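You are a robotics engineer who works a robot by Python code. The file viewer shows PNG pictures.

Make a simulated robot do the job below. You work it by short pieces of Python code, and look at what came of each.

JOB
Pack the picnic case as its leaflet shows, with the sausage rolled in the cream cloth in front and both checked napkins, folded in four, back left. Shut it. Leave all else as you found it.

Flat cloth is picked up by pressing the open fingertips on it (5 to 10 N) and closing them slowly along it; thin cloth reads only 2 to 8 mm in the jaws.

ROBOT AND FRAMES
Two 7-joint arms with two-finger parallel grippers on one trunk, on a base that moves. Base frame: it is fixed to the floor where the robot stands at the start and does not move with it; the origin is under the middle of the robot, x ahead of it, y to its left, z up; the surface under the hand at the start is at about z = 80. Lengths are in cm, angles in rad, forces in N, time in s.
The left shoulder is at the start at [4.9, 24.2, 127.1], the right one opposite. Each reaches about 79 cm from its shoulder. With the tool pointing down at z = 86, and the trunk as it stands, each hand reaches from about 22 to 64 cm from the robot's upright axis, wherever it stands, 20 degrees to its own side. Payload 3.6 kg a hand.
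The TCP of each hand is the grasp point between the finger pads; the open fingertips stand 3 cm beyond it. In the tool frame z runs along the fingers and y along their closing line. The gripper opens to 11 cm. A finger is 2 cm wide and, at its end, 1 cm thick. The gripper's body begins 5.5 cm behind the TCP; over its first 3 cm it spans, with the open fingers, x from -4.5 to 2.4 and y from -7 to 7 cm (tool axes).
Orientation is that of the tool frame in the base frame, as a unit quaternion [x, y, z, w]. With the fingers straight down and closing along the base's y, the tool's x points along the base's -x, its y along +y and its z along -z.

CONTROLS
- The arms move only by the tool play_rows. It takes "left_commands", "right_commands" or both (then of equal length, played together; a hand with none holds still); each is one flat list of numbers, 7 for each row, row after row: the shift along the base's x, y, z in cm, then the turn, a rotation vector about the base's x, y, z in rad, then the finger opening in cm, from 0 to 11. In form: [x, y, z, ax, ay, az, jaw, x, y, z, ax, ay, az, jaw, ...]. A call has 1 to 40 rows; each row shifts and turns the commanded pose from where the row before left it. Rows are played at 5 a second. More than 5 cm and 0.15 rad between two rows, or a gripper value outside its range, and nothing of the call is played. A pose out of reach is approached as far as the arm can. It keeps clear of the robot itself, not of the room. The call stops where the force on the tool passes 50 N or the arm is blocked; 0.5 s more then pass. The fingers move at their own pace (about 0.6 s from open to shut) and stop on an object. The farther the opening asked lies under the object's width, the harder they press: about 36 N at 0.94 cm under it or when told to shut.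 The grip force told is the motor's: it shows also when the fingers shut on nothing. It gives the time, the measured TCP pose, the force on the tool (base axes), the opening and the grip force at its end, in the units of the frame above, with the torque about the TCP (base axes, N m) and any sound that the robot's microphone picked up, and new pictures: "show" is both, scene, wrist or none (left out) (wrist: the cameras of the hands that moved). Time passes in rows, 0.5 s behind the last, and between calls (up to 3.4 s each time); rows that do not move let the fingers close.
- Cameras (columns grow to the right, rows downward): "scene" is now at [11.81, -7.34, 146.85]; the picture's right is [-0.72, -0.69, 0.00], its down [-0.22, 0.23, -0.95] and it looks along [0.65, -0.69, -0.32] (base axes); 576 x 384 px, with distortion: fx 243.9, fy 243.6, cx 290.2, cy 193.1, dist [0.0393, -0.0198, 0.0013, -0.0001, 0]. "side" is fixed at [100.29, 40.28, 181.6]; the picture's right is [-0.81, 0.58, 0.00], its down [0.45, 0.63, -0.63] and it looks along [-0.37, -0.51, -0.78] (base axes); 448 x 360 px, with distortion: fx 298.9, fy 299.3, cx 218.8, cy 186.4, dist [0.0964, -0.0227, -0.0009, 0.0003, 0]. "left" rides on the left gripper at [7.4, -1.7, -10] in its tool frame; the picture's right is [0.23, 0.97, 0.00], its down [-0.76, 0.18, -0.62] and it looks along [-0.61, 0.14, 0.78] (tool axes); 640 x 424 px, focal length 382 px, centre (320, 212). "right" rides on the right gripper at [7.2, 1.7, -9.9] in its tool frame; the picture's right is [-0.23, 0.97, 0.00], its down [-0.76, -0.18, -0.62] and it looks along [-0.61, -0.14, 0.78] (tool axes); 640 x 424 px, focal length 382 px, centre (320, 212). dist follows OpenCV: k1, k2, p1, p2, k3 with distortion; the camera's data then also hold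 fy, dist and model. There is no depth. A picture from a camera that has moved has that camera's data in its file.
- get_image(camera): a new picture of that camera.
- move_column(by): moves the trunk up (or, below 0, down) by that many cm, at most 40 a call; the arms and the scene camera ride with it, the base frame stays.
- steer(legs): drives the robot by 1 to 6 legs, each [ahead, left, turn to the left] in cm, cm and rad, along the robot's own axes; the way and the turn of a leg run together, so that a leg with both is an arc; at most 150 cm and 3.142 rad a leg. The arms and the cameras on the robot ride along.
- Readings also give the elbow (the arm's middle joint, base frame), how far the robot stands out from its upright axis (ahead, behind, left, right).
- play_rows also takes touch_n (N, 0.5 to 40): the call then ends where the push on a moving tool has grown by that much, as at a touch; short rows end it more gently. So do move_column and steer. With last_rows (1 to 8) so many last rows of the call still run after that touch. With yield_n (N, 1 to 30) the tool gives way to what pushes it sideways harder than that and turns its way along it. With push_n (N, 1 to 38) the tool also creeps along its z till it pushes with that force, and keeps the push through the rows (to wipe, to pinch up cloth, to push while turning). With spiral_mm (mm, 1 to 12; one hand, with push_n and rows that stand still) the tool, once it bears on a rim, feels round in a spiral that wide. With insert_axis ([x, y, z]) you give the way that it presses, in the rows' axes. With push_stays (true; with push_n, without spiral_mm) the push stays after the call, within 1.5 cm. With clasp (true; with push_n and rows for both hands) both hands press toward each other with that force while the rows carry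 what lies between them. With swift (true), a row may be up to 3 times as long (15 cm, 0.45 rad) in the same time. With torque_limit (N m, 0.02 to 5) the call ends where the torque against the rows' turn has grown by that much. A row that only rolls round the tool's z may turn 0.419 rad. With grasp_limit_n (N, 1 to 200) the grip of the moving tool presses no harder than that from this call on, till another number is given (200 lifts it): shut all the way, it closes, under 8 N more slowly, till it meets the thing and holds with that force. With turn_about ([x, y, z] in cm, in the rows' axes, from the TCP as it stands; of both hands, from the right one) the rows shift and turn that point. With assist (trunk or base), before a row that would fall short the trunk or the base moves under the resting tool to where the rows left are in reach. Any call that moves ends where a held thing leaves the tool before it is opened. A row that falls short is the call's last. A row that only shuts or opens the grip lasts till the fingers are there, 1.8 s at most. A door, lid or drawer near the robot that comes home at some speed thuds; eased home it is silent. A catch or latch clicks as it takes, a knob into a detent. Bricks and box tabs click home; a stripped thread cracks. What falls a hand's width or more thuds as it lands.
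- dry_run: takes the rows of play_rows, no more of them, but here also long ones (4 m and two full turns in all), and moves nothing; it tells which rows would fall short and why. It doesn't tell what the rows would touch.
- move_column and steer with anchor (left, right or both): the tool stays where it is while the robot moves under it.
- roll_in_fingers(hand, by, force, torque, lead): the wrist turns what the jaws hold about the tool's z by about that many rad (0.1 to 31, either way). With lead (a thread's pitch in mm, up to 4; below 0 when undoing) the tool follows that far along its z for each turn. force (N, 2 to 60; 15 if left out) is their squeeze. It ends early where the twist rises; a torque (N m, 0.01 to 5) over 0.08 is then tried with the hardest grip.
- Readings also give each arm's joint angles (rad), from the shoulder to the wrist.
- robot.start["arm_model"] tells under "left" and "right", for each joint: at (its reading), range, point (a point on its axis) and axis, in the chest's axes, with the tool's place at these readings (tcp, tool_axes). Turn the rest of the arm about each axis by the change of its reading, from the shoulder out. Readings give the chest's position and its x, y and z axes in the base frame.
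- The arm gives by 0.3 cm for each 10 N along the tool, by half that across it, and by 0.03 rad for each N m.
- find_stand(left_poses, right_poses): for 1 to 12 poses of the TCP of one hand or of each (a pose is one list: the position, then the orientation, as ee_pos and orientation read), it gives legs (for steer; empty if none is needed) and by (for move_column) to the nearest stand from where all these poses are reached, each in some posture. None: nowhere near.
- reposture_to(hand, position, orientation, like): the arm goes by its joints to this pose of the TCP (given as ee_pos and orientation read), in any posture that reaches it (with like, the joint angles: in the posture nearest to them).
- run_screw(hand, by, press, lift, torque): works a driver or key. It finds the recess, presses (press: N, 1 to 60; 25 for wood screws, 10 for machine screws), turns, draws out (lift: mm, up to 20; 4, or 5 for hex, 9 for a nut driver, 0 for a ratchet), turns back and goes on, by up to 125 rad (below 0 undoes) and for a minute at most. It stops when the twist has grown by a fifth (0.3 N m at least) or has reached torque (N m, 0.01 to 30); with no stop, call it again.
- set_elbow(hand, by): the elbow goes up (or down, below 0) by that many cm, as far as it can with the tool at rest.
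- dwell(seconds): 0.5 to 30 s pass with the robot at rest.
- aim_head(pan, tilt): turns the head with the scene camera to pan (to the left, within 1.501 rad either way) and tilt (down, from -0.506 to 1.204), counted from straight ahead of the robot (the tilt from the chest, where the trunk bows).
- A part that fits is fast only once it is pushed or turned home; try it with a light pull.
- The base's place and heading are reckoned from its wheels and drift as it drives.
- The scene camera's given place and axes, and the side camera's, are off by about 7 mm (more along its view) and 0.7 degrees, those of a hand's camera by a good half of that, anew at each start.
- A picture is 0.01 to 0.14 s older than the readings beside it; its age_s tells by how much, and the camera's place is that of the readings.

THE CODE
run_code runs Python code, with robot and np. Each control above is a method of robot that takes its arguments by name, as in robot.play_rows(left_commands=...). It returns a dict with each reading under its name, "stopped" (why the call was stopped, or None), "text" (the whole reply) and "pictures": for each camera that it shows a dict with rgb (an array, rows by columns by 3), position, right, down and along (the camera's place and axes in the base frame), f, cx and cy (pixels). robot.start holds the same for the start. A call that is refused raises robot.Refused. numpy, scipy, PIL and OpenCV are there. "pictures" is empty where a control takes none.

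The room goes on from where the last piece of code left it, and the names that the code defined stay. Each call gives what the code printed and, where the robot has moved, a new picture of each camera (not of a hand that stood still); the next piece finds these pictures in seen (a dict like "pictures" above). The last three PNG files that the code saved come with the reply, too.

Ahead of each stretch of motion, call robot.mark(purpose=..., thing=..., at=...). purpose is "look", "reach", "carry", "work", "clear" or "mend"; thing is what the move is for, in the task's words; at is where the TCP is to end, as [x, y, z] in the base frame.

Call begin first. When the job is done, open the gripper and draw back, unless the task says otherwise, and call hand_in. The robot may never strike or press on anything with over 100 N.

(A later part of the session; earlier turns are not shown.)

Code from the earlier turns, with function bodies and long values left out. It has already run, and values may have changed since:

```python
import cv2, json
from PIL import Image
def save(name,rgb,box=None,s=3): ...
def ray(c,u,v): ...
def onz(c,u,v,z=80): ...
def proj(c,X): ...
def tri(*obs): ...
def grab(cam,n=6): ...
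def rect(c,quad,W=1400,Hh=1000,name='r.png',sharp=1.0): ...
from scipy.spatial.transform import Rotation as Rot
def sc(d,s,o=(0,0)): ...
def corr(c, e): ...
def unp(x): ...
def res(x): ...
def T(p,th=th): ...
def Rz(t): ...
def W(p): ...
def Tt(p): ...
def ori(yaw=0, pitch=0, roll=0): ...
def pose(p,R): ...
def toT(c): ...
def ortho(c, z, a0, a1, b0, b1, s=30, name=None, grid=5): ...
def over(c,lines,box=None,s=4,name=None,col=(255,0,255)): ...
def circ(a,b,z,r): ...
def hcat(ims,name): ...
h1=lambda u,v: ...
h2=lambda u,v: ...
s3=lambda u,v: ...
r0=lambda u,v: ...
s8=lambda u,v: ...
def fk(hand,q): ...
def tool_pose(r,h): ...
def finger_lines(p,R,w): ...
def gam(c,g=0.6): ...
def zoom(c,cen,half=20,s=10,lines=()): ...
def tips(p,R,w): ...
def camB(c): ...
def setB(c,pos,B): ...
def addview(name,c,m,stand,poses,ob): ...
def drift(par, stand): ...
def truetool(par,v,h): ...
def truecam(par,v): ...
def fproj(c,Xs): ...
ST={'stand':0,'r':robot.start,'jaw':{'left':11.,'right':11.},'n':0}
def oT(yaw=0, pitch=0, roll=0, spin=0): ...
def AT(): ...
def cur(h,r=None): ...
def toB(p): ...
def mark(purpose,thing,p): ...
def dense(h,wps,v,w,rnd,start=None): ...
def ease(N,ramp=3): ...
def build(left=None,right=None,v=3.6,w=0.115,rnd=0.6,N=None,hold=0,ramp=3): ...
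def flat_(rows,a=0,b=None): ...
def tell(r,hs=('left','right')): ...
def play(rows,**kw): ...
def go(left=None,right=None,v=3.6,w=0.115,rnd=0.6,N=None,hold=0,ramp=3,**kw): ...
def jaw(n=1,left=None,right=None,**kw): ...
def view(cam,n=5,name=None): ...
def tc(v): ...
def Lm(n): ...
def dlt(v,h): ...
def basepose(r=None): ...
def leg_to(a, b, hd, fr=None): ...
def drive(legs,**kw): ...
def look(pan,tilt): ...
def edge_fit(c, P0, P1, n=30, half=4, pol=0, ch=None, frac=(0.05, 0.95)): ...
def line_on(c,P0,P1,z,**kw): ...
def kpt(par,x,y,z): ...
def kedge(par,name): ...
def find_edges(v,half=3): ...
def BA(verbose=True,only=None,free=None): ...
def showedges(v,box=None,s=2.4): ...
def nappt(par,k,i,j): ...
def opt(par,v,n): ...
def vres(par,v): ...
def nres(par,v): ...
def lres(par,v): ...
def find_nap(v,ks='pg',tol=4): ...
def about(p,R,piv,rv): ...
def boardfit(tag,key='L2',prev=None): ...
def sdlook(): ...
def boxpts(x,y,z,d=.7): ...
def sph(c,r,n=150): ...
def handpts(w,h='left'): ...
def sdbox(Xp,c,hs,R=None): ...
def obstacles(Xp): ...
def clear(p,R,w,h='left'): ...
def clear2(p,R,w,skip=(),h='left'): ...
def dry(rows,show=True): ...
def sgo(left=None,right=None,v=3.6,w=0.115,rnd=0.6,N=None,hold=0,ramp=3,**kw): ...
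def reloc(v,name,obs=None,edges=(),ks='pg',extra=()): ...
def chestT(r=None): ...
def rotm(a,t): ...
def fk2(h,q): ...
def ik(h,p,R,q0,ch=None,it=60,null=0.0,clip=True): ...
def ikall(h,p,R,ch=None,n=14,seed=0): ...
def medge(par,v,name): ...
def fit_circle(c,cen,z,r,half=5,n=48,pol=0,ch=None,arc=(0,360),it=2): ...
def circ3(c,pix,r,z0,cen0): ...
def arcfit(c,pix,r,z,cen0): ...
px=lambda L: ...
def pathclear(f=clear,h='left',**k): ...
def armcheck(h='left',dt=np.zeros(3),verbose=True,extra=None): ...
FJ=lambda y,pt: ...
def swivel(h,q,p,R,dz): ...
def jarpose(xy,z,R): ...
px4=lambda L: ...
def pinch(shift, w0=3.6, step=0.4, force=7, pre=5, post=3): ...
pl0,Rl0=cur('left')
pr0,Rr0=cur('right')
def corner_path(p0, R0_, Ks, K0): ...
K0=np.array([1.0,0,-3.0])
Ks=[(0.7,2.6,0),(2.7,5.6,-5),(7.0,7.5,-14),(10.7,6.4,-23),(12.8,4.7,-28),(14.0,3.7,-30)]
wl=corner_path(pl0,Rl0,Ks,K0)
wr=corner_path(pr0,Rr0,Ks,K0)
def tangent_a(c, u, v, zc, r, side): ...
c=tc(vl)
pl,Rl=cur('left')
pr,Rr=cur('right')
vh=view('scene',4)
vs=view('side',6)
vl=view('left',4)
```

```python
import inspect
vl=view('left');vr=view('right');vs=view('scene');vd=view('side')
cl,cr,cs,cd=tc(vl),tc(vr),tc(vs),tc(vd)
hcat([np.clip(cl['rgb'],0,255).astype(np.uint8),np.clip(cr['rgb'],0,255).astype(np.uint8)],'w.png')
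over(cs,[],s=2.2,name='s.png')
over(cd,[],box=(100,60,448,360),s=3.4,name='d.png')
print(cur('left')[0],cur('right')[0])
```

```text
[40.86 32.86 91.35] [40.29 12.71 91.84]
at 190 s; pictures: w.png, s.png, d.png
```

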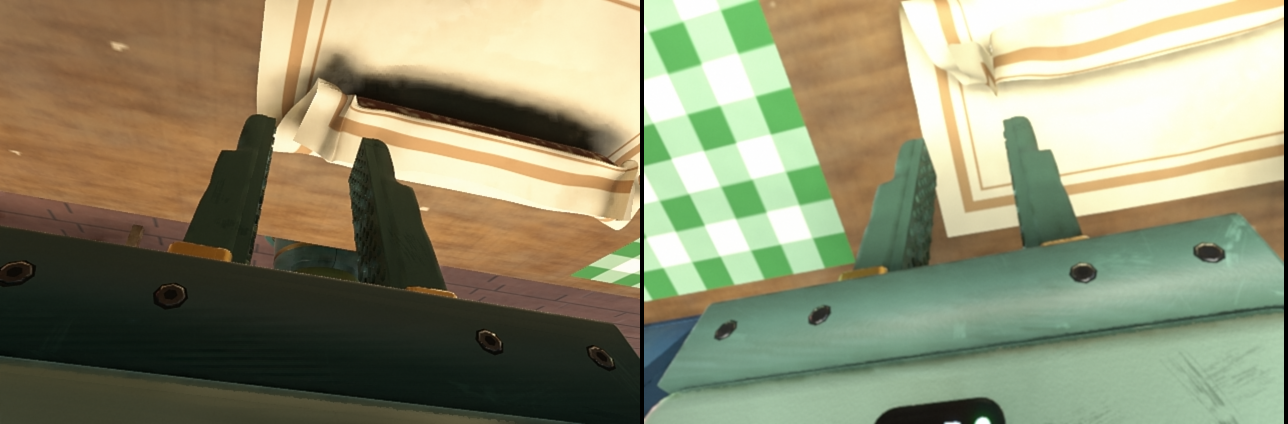

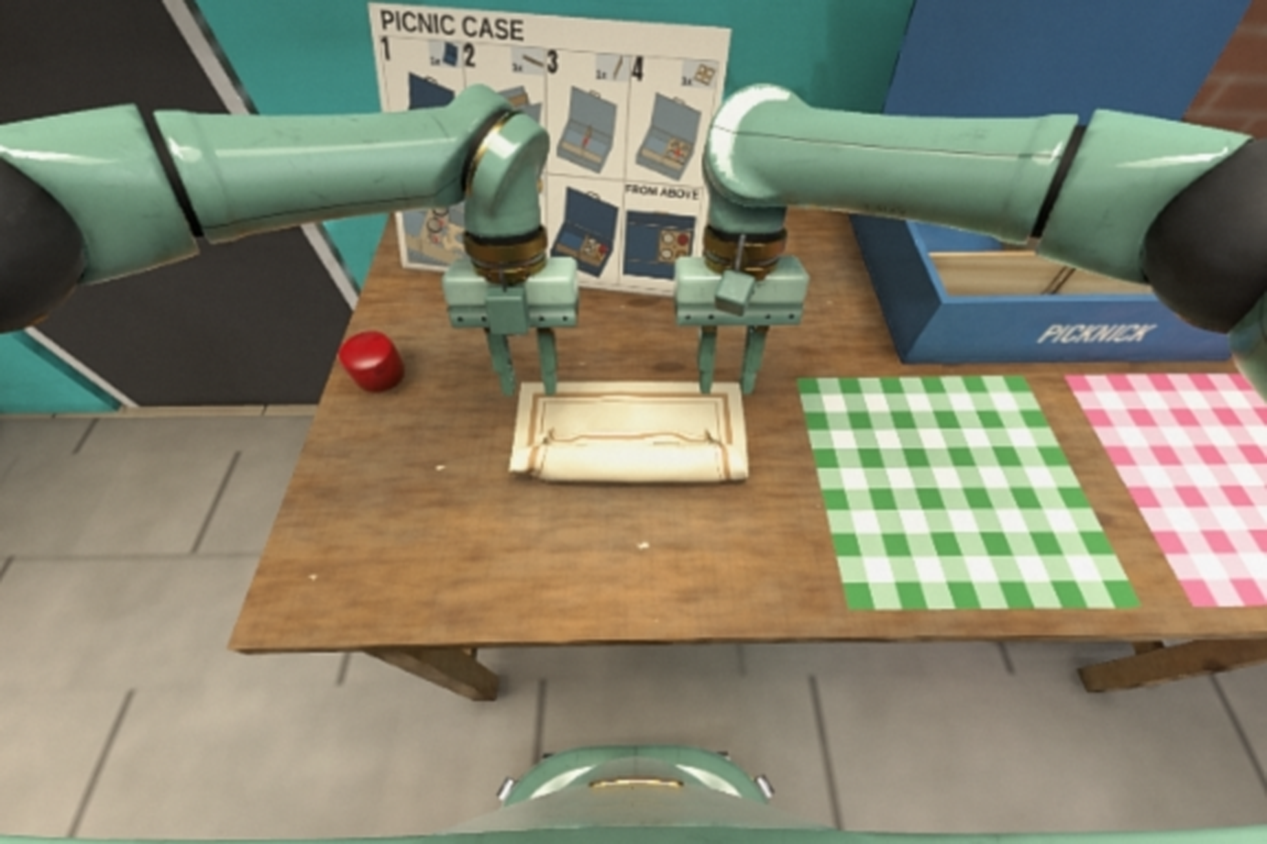

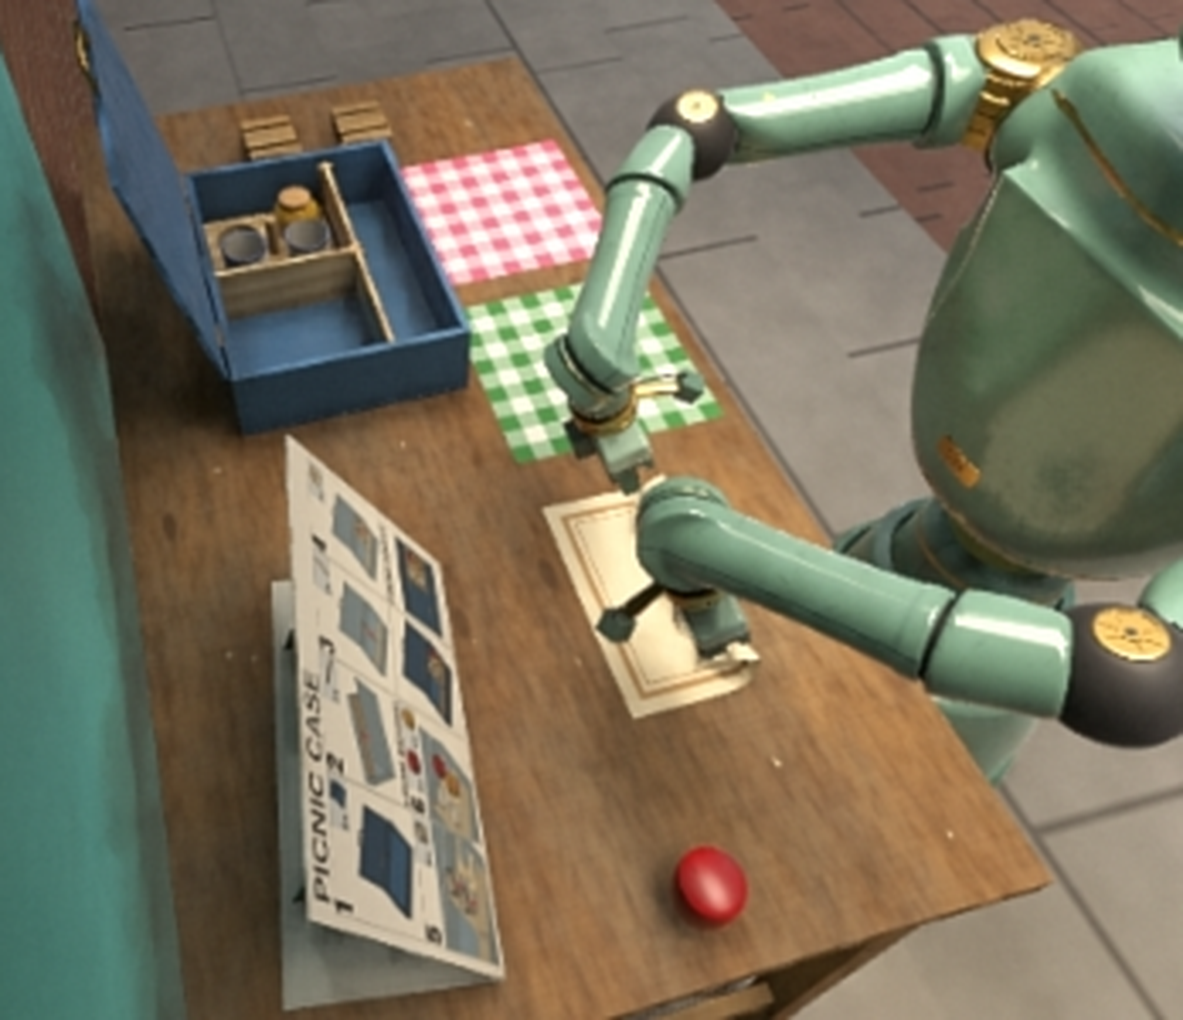

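```python
over(cl,[],box=(240,20,640,250),s=3.2,name='a.png')
over(cr,[],box=(240,0,640,200),s=3.2,name='b.png')
over(cs,[],box=(220,160,360,235),s=9,name='c.png')
print(cl['position'],cr['position'],cs['position'],cd['position'])
```

```text
[50.68 34.32 98.61] [ 36.36  14.54 104.67] [  6.46  22.37 133.24] [ 81.1   71.53 181.15]
at 190 s; pictures: a.png, b.png, c.png
```

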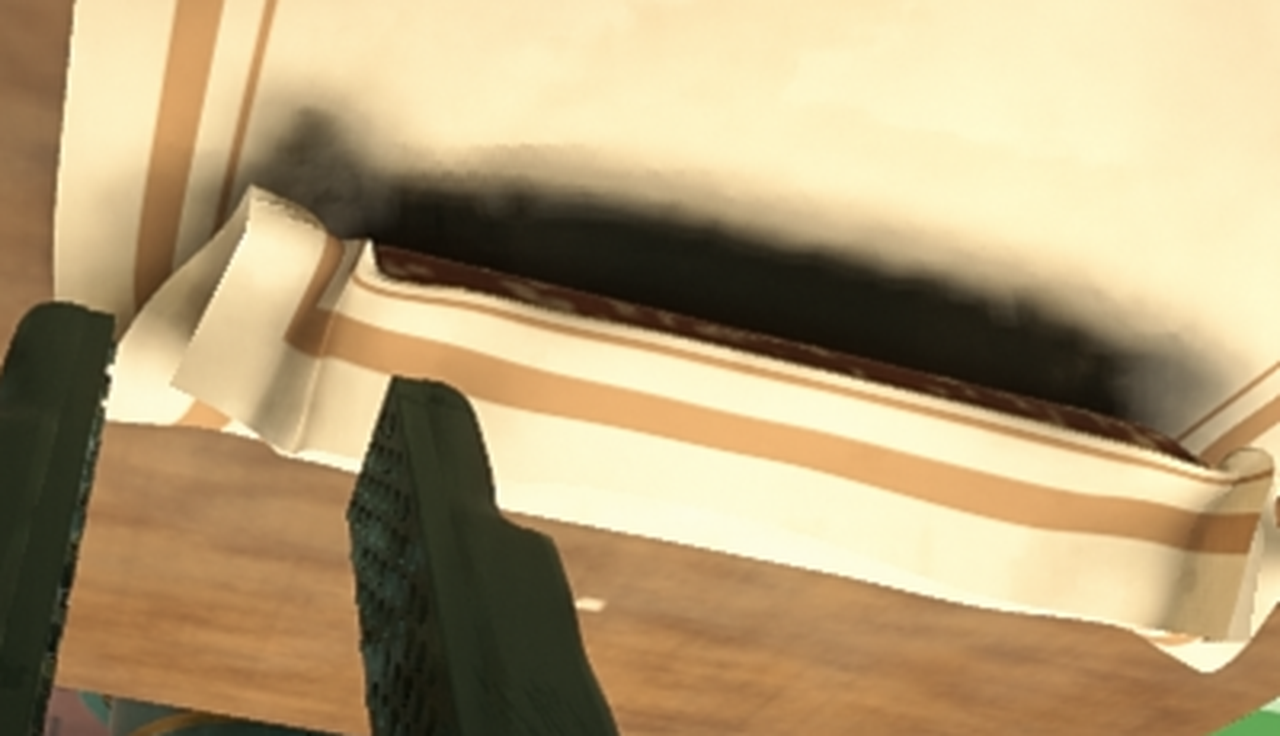

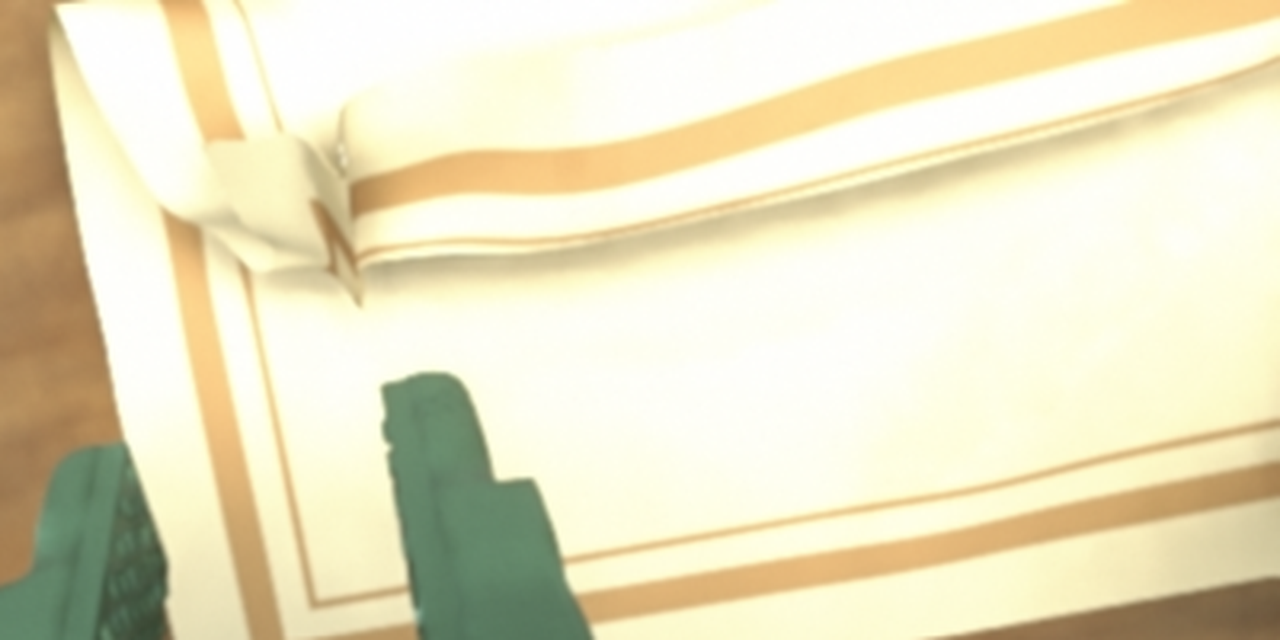

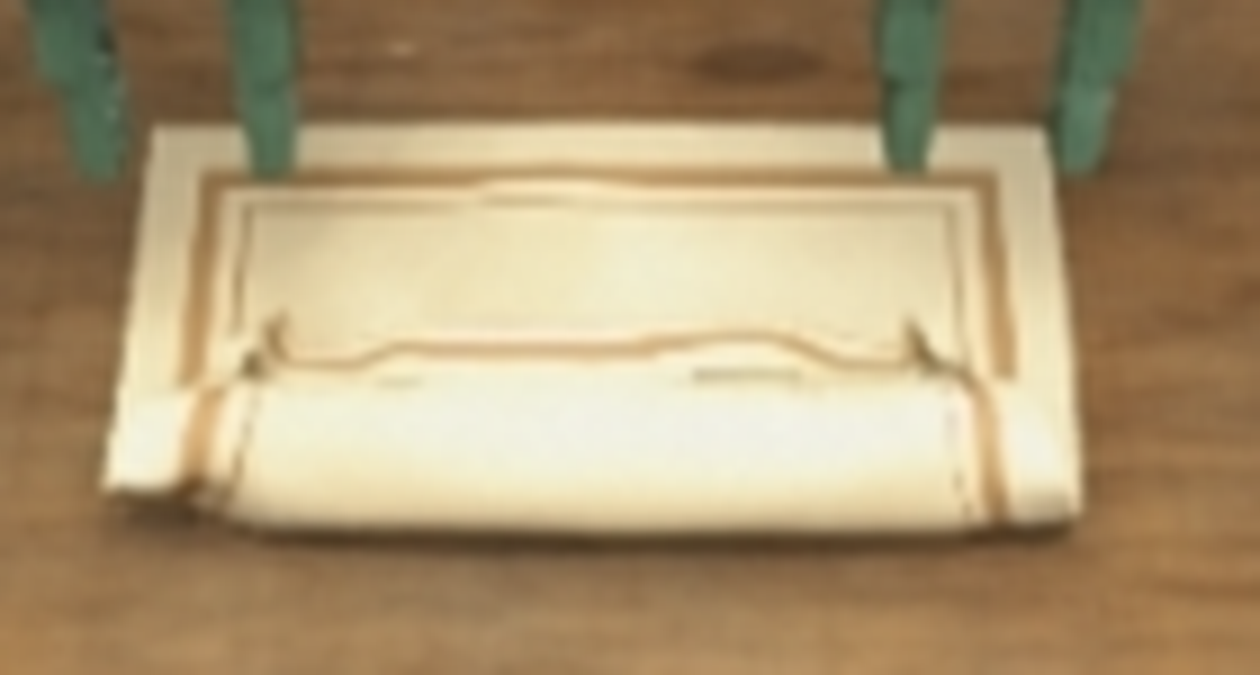

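```python
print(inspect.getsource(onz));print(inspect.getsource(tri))
def ray(c,u,v):
    p=onz(c,u,v,80.0);d=p-c['position'];return c['position'],d/np.linalg.norm(d)
import matplotlib
```

```text
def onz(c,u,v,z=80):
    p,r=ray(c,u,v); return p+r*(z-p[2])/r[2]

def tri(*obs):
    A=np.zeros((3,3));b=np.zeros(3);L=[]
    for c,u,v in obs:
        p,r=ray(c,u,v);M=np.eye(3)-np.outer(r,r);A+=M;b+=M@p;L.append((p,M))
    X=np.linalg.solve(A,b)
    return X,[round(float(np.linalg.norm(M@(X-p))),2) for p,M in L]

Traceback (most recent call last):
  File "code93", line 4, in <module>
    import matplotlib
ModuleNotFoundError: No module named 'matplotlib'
at 190 s; pictures: none, as the robot has not moved
```

```python
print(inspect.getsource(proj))
def ray(c,u,v):
    xd=(u-c['cx'])/c['f'];yd=(v-c['cy'])/c.get('fy',c['f']);k1,k2,p1,p2,k3=c.get('dist',np.zeros(5));x,y=xd,yd
    for _ in range(30):
        r2=x*x+y*y;rad=1+k1*r2+k2*r2*r2
        x,y=(xd-2*p1*x*y-p2*(r2+2*x*x))/rad,(yd-p1*(r2+2*y*y)-2*p2*x*y)/rad
    d=x*np.array(c['right'])+y*np.array(c['down'])+np.array(c['along'])
    return np.array(c['position']),d/np.linalg.norm(d)
for c in(cl,cs,cd):
    X=np.array([34,20,80.]);uv=proj(c,X[None])[0];print(onz(c,*uv,80))
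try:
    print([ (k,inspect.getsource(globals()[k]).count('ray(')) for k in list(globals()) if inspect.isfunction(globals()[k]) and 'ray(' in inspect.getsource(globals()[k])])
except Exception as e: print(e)
```

```text
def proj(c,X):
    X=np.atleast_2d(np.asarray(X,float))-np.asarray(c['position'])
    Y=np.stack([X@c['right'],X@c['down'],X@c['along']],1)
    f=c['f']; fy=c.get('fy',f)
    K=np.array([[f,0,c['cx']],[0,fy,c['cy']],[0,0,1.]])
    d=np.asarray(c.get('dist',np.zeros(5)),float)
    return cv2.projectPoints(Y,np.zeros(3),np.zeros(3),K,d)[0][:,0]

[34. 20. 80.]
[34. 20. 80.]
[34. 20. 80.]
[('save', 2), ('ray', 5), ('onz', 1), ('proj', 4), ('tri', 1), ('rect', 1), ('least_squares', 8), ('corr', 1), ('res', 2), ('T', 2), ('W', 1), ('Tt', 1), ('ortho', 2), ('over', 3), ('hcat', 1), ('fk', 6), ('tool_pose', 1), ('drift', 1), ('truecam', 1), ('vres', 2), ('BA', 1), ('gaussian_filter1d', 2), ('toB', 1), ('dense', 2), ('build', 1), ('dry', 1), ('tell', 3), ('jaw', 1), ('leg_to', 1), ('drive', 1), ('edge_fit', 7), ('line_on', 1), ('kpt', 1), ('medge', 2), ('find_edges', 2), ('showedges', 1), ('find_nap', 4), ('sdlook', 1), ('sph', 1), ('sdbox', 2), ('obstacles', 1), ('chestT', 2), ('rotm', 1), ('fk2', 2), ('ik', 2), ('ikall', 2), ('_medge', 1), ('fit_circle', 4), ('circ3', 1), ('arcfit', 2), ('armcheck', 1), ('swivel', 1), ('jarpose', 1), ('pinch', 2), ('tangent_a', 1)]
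at 190 s; pictures: none, as the robot has not moved
```

```python
S_=60
def XS(a,z): return (int((a-28)*S_),int((90-z)*S_))
im=np.full((11*S_,16*S_,3),255,np.uint8)
for a in range(28,44): cv2.line(im,XS(a,79),XS(a,90),(230,230,230));cv2.putText(im,str(a),XS(a,79.1),0,.5,(0,0,0))
for z in range(79,90): cv2.line(im,XS(28,z),XS(44,z),(230,230,230));cv2.putText(im,str(z),XS(28,z),0,.5,(0,0,0))
def dr(c,u,v,col,lab):
    p,d=ray(c,u,v);P1=p+d*(79-p[2])/d[2];P2=p+d*(90-p[2])/d[2];cv2.line(im,XS(P1[0],P1[2]),XS(P2[0],P2[2]),col,1,cv2.LINE_AA);print(lab,(p+d*(84-p[2])/d[2]).round(2))
Lp=lambda x,y:(240+x/3.2,20+y/3.2);Rp=lambda x,y:(240+x/3.2,y/3.2);Hp=lambda x,y:(220+x/9,160+y/9)
for y,l in((330,'saus'),(354,'fold'),(368,'thin'),(405,'st1'),(445,'st2'),(562,'edge')): dr(cl,*Lp(770,y),(255,0,0),'L '+l)
for y,l in((122,'fold'),(113,'thin'),(68,'st1'),(22,'st2')): dr(cr,*Rp(1080,y),(0,150,0),'R '+l)
for y,l in((535,'back'),(348,'st'),(375,'edge')): dr(cs,*Hp(560,y),(0,0,255),'H '+l)
cv2.circle(im,XS(34.7,82.05),int(1.95*S_),(120,60,0),1)
Image.fromarray(im).save('x.png')
ortho(cs,80.1,25,52,5,40,30,'o.png')
```

```text
L saus [39.33 24.81 84.  ]
L fold [38.88 24.54 84.  ]
L thin [38.62 24.38 84.  ]
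L st1 [37.88 23.93 84.  ]
L st2 [37.02 23.4  84.  ]
L edge [34.09 21.61 84.  ]
R fold [37.57 25.1  84.  ]
R thin [37.45 25.1  84.  ]
R st1 [36.84 25.1  84.  ]
R st2 [36.23 25.1  84.  ]
H back [31.15 23.52 84.  ]
H st [36.62 23.5  84.  ]
H edge [35.79 23.51 84.  ]
at 190 s; pictures: x.png, o.png
```

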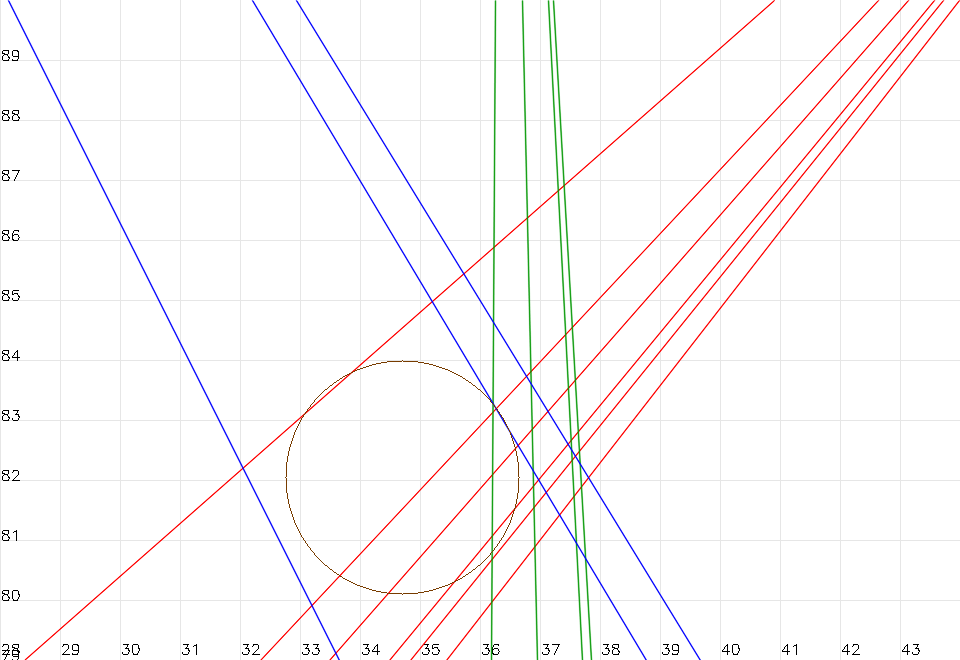

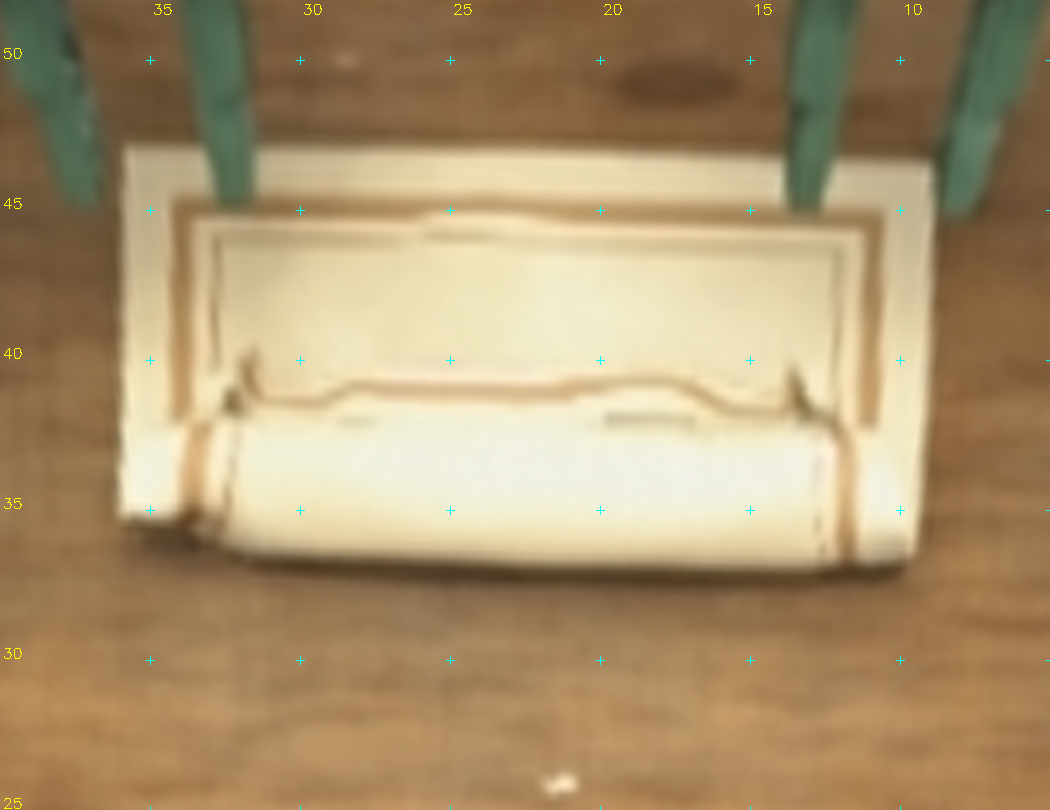

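```python
pL=np.array([32.95,22.75,86.95]);pR=np.array([46,7,94.])
mark('reach','sausage in the cream cloth',pL)
r=sgo(left=[([35.5,26,90.5],oT(180,-5),8.5),([33.0,22.75,88.6],oT(180,0),10),(pL,None,10)],right=[(pR,oT(90,0),7)],v=3.0,w=0.14,hold=2)
vl=view('left');cl=tc(vl);vr=view('right');cr=tc(vr)
hcat([np.clip(cl['rgb'],0,255).astype(np.uint8),np.clip(cr['rgb'],0,255).astype(np.uint8)],'w.png')
```

```text
dry(16): every row is in reach
left p [32.96 22.71 86.99] z [ 0.  0. -1.] yaw -179.71 w 10.08 gf 0.0 F [0.28 0.11 0.1 ] M [-0.02  0.05  0.  ] q [ 1.51  0.23 -1.79  1.68 -2.27  1.6   1.05] elb [ 28.58  50.38 113.31]
right p [45.99  7.04 93.97] z [-0.  0. -1.] yaw 89.75 w 7.06 gf 0.1 F [-0.26  0.12  0.1 ] M [-0.02 -0.02  0.  ] q [ 1.46  0.46 -1.4   1.38  1.97 -1.94 -0.06] elb [ 25.52 -13.41 113.2 ]
t 193.3 chest [4.52, 22.95, 120.17] stopped: None ['left_mean force: [0.22, 0.03, 0.08]', 'right_mean force: [-0.27, 0.22, 0.14]', "left joints allow a turn about the tool's z of: [4.189, -2.269]", "right joints allow a turn about the tool's z of: [3.491, -3.142]"]
at 193 s; pictures: scene, right, left, side, w.png
```

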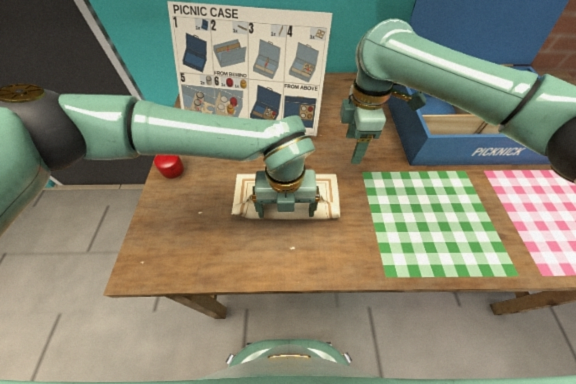

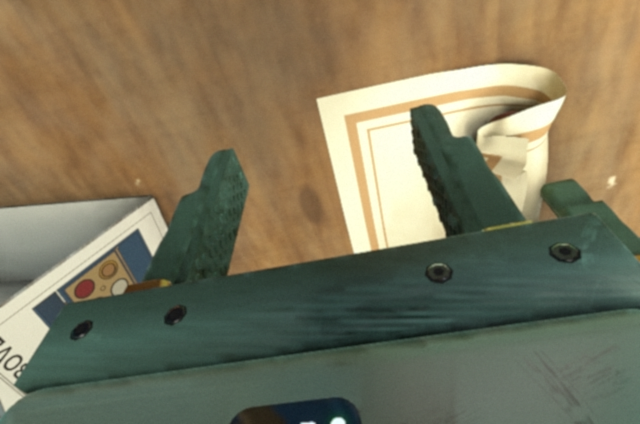

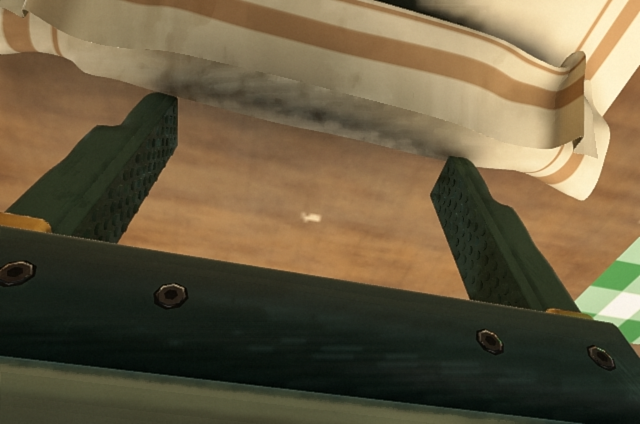

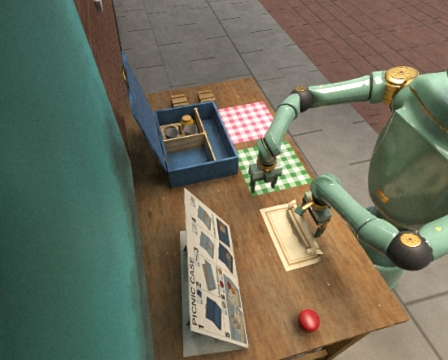

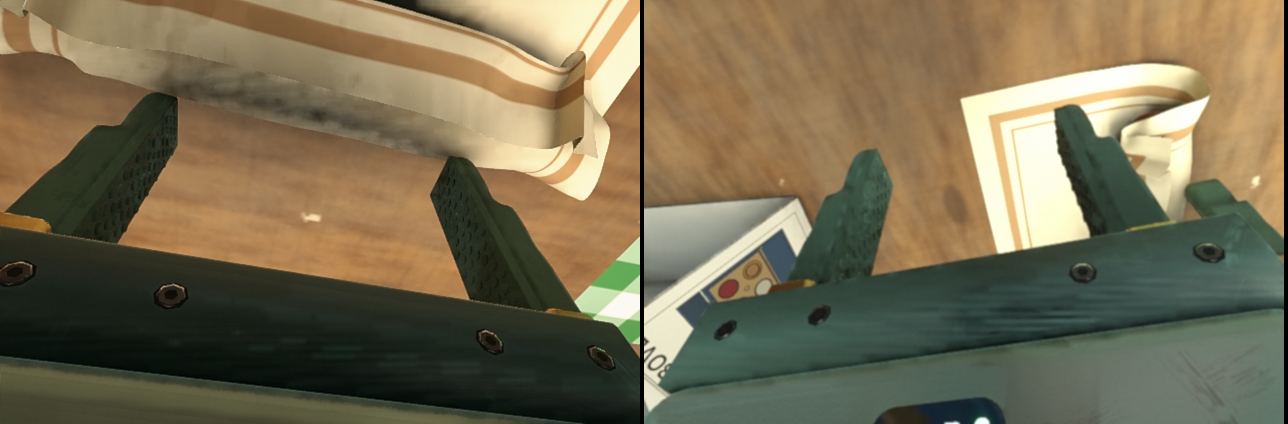

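```python
cl0=dict(cl);cl0=None
over(cl,[],box=(0,0,640,212),s=2.4,name='a.png')
over(cr,[],box=(400,40,640,240),s=5,name='b.png')
print(cl['position'])
# earlier left rays at b~22..24 (position 50.68,34.32,98.61)
im=np.full((11*S_,16*S_,3),255,np.uint8)
for a in range(28,44): cv2.line(im,XS(a,79),XS(a,90),(230,230,230));cv2.putText(im,str(a),XS(a,79.1),0,.5,(0,0,0))
for z in range(79,90): cv2.line(im,XS(28,z),XS(44,z),(230,230,230));cv2.putText(im,str(z),XS(28,z),0,.5,(0,0,0))
for a84 in (39.33,38.88,38.62,37.88,37.02,34.09):
    k=(50.68-a84)/(98.61-84);cv2.line(im,XS(a84-5*k,79),XS(a84+6*k,90),(255,0,0),1,cv2.LINE_AA)
g=np.clip(cl['rgb'],0,255)
print([(v,int(g[v,320].mean()),int(g[v,320,0]-g[v,320,2])) for v in range(0,140,2)])
```

```text
[39.98 24.2  96.97]
[(0, 155, 56), (2, 155, 56), (4, 155, 56), (6, 155, 56), (8, 155, 56), (10, 154, 56), (12, 154, 55), (14, 154, 55), (16, 153, 55), (18, 152, 55), (20, 144, 59), (22, 109, 69), (24, 100, 73), (26, 98, 73), (28, 97, 72), (30, 96, 71), (32, 95, 71), (34, 94, 69), (36, 94, 68), (38, 92, 68), (40, 92, 66), (42, 90, 66), (44, 89, 65), (46, 89, 62), (48, 121, 54), (50, 132, 49), (52, 127, 49), (54, 126, 48), (56, 125, 47), (58, 126, 48), (60, 124, 47), (62, 122, 46), (64, 121, 46), (66, 121, 47), (68, 121, 46), (70, 118, 45), (72, 118, 44), (74, 116, 44), (76, 116, 43), (78, 112, 43), (80, 111, 42), (82, 110, 41), (84, 109, 40), (86, 107, 39), (88, 121, 38), (90, 114, 38), (92, 110, 36), (94, 106, 35), (96, 103, 34), (98, 98, 33), (100, 100, 33), (102, 98, 32), (104, 95, 30), (106, 89, 27), (108, 78, 24), (110, 69, 21), (112, 61, 19), (114, 52, 17), (116, 51, 18), (118, 49, 20), (120, 57, 23), (122, 73, 24), (124, 91, 29), (126, 101, 32), (128, 108, 34), (130, 108, 36), (132, 83, 46), (134, 83, 51), (136, 84, 51), (138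, 85, 53)]
at 193 s; pictures: a.png, b.png
```

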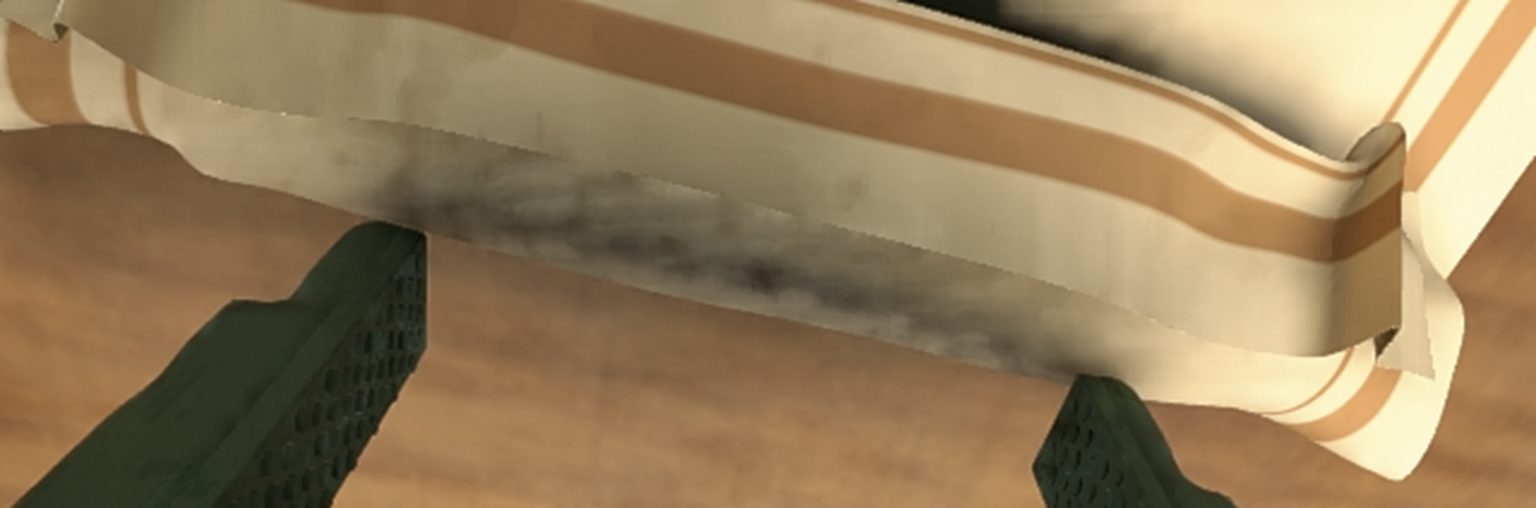

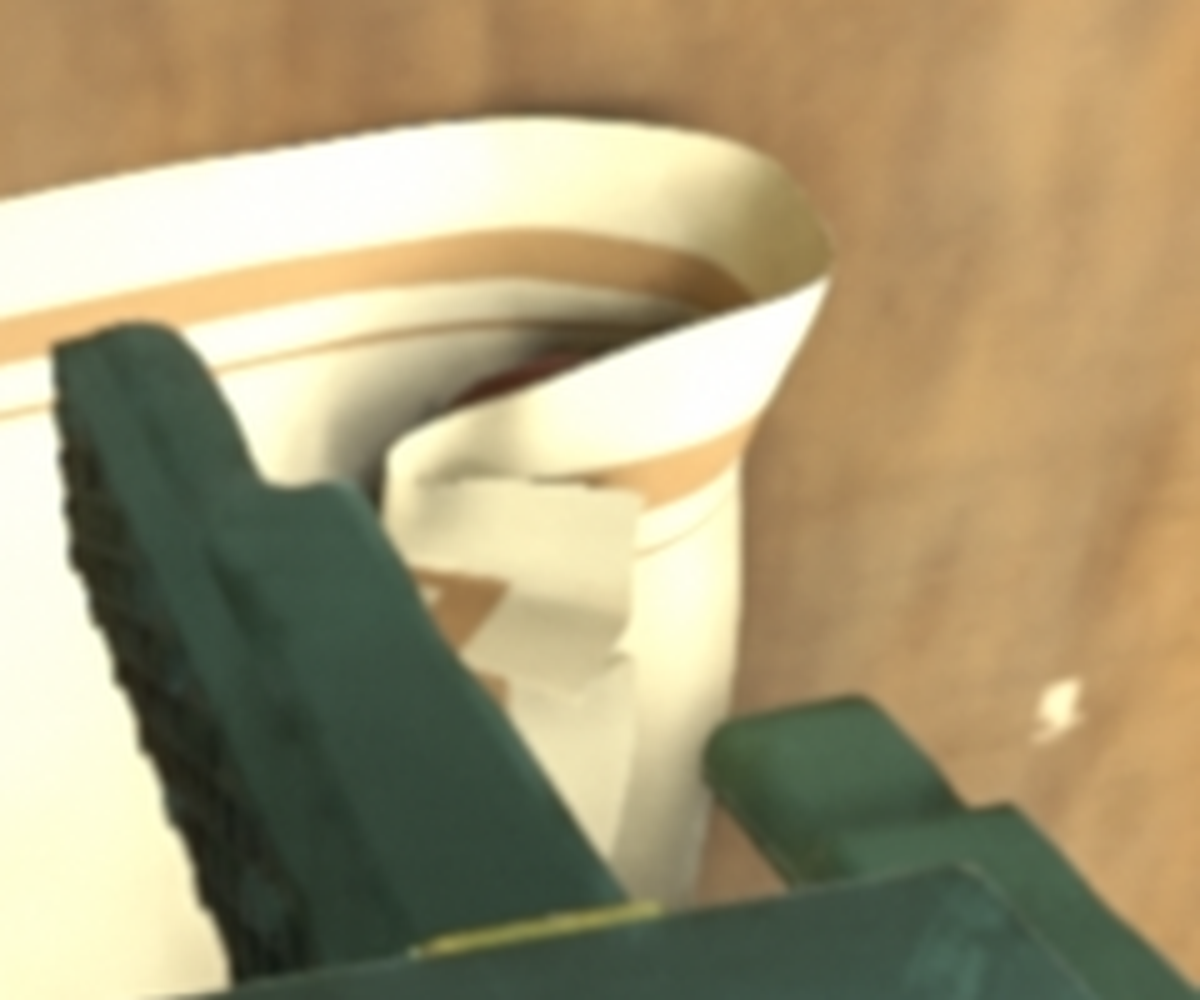

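```python
for v,l in((21,'st1'),(47.5,'st2'),(87,'edge'),(131,'back')): dr(cl,320,v,(0,150,0),l)
cv2.circle(im,XS(35.4,82.1),int(1.95*S_),(120,60,0),1)
cv2.rectangle(im,XS(31.96,83.99),XS(33.96,88),(0,0,0),1)
Image.fromarray(im).save('x.png')
print(tri((cl,240/2.4,100/2.4),(cl,240/2.4,100/2.4+0.001)) if 0 else '')
print(tri((cl,1388/2.4,330/2.4),(cr,400+625/5,40+655/5)))
```

```text
st1 [37.36 23.6  84.  ]
st2 [36.6  23.42 84.  ]
edge [35.34 23.12 84.  ]
back [33.74 22.74 84.  ]

(array([35.73, 14.29, 85.41]), [0.44, 0.44])
at 193 s; pictures: x.png
```

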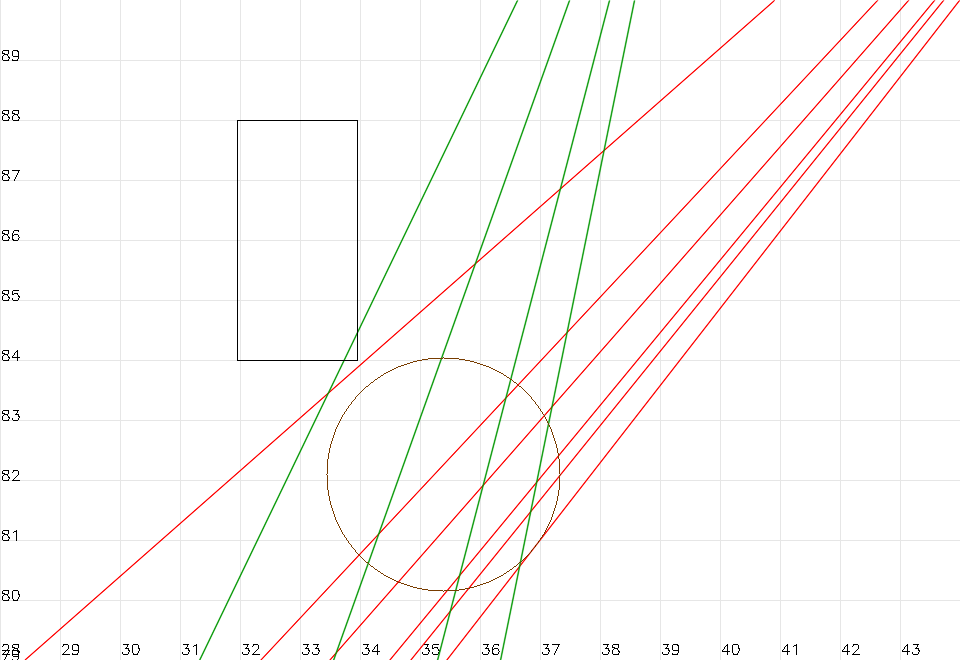

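```python
b0=22.72
mark('work','cream cloth flap',[39.4,b0,84.2])
r=sgo(left=[([33.5,b0,87.55],None,10),([36.8,b0,87.55],),([38.6,b0,86.9],),([39.5,b0,85.4],),([39.4,b0,84.2],)],v=0.75,rnd=0.5,ramp=2,hold=2,touch_n=6)
vl=view('left');cl=tc(vl);vr=view('right');cr=tc(vr);vs=view('scene');cs=tc(vs);vd=view('side');cd=tc(vd)
over(cr,[],box=(380,40,640,240),s=4,name='b.png')
over(cd,[],box=(250,180,360,280),s=8,name='c.png')
```

```text
dry(16): every row is in reach
left p [39.36 22.63 84.15] z [-0.  0. -1.] yaw -179.82 w 9.83 gf 0.0 F [0.06 0.13 0.2 ] M [-0.01  0.02  0.  ] q [ 1.47  0.15 -1.78  1.35 -2.2   1.52  0.83] elb [ 28.41  47.96 112.01]
t 197.5 chest [4.52, 22.94, 120.17] stopped: None ['left_mean force: [0.08, 0.0, -0.03]', 'right_mean force: [-0.22, 0.21, 0.14]', "left joints allow a turn about the tool's z of: [3.84, -2.443]"]
at 198 s; pictures: scene, left, side, b.png, c.png
```

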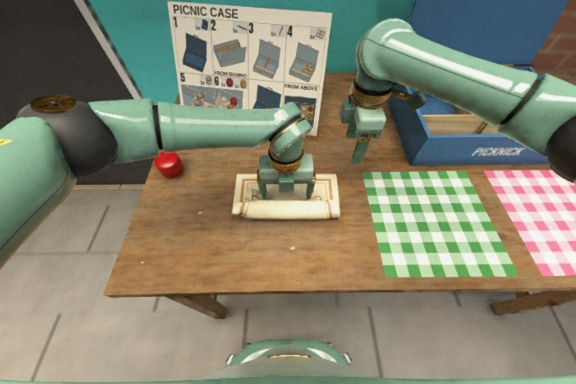

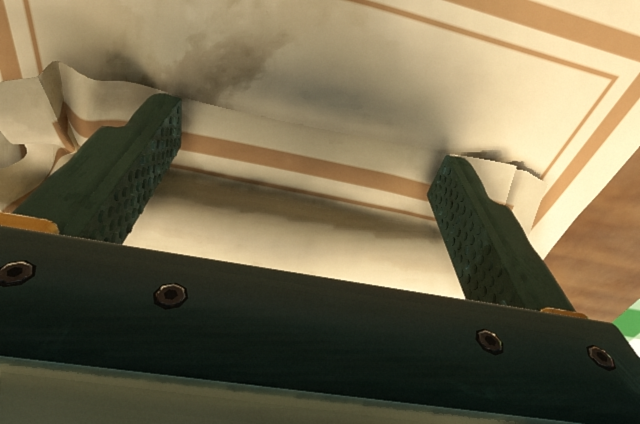

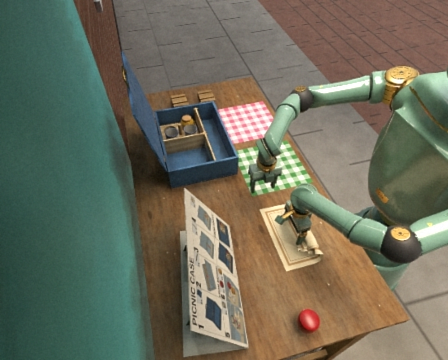

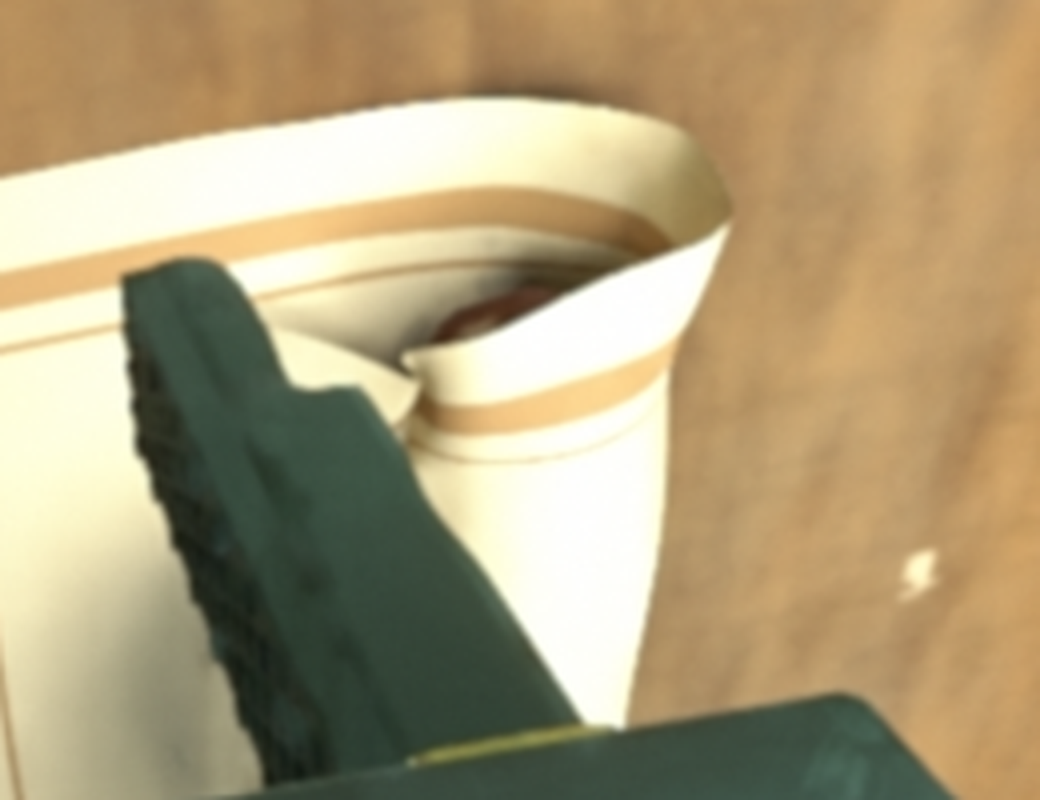

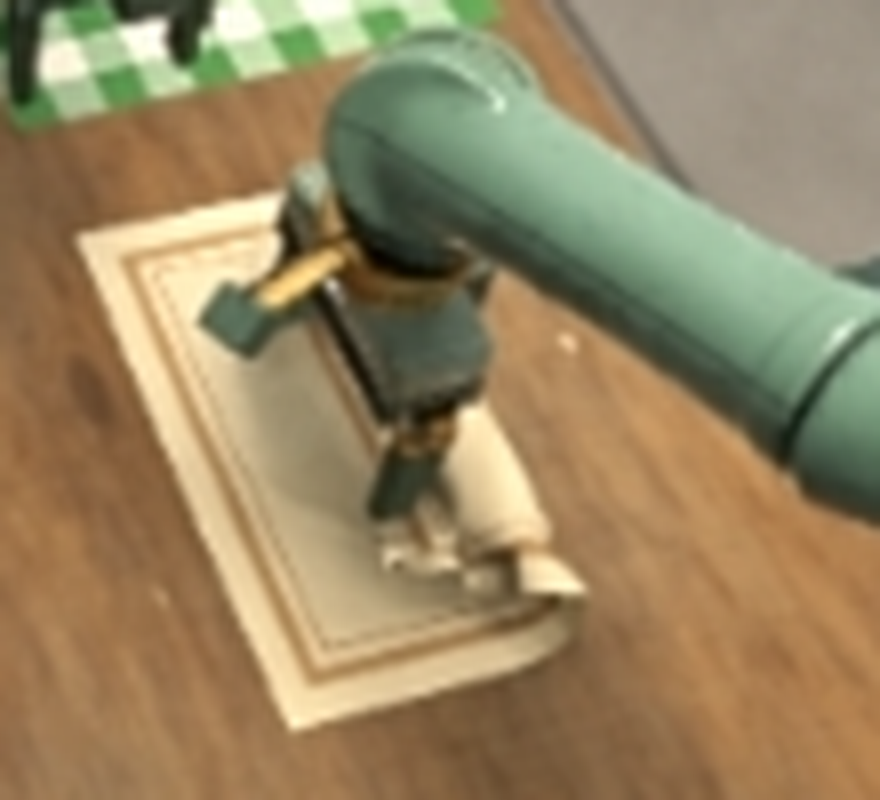

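```python
def stroke(h,t1,t2,ro=2.2,rb=2.1,flat=1.8,step=0.48,force=5,pre=3):
    t1,t2=np.radians([t1,t2]);th=np.linspace(t1,0,40)
    X=list(rb*(th-t1)+ro*(np.sin(th)-np.sin(t1)));Z=list(ro*(np.cos(th)-np.cos(t1)))
    x0,z0=X[-1]+flat*(rb+ro)/ro,Z[-1];th=np.linspace(0,t2,30)
    X+=list(x0+rb*th+ro*np.sin(th));Z+=list(z0+ro*(np.cos(th)-1))
    n=int(np.ceil(X[-1]/step))+1;x=np.r_[0,ease(n,2)]*X[-1];z=np.interp(x,X,Z);A,t=AT();j=ST['jaw'][h]
    rows=[np.r_[np.zeros(6),j]]*pre+[np.r_[A.T@np.array([x[i+1]-x[i],0,z[i+1]-z[i]]),0,0,0,j] for i in range(n)]
    print('travel',X[-1],'roll',rb*(t2-t1)+flat*rb/ro,'dz',Z[-1])
    return play({h:np.array(rows)},push_n=force)
mark('reach','sausage in the cream cloth',[32.95,b0,86.8])
r=sgo(left=[([39.4,b0,87.3],None,10),([37.8,b0,88.6],),([33.8,b0,88.5],),([32.95,b0,87.7],),([32.95,b0,86.8],)],v=1.6,rnd=0.5,ramp=2,hold=1)
cl=tc(view('left'));over(cl,[],box=(0,0,640,212),s=2,name='a.png')
print([(v,int(cl['rgb'][v,320].mean()),int(cl['rgb'][v,320,0]-cl['rgb'][v,320,2])) for v in range(110,150,2)])
```

```text
dry(10): every row is in reach
left p [32.94 22.81 86.86] z [ 0.  0. -1.] yaw -179.82 w 9.83 gf 0.1 F [0.19 0.07 0.  ] M [-0.    0.03 -0.01] q [ 1.51  0.23 -1.79  1.68 -2.26  1.59  1.05] elb [ 28.52  50.48 113.4 ]
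t 199.8 chest [4.51, 22.95, 120.17] stopped: None ["left joints allow a turn about the tool's z of: [4.189, -2.269]"]
[(110, 77, 22), (112, 74, 21), (114, 73, 21), (116, 77, 23), (118, 84, 26), (120, 89, 27), (122, 92, 29), (124, 99, 31), (126, 103, 34), (128, 107, 35), (130, 81, 42), (132, 77, 48), (134, 78, 50), (136, 79, 50), (138, 83, 51), (140, 86, 53), (142, 88, 56), (144, 91, 58), (146, 94, 60), (148, 95, 61)]
at 200 s; pictures: scene, left, side, a.png
```

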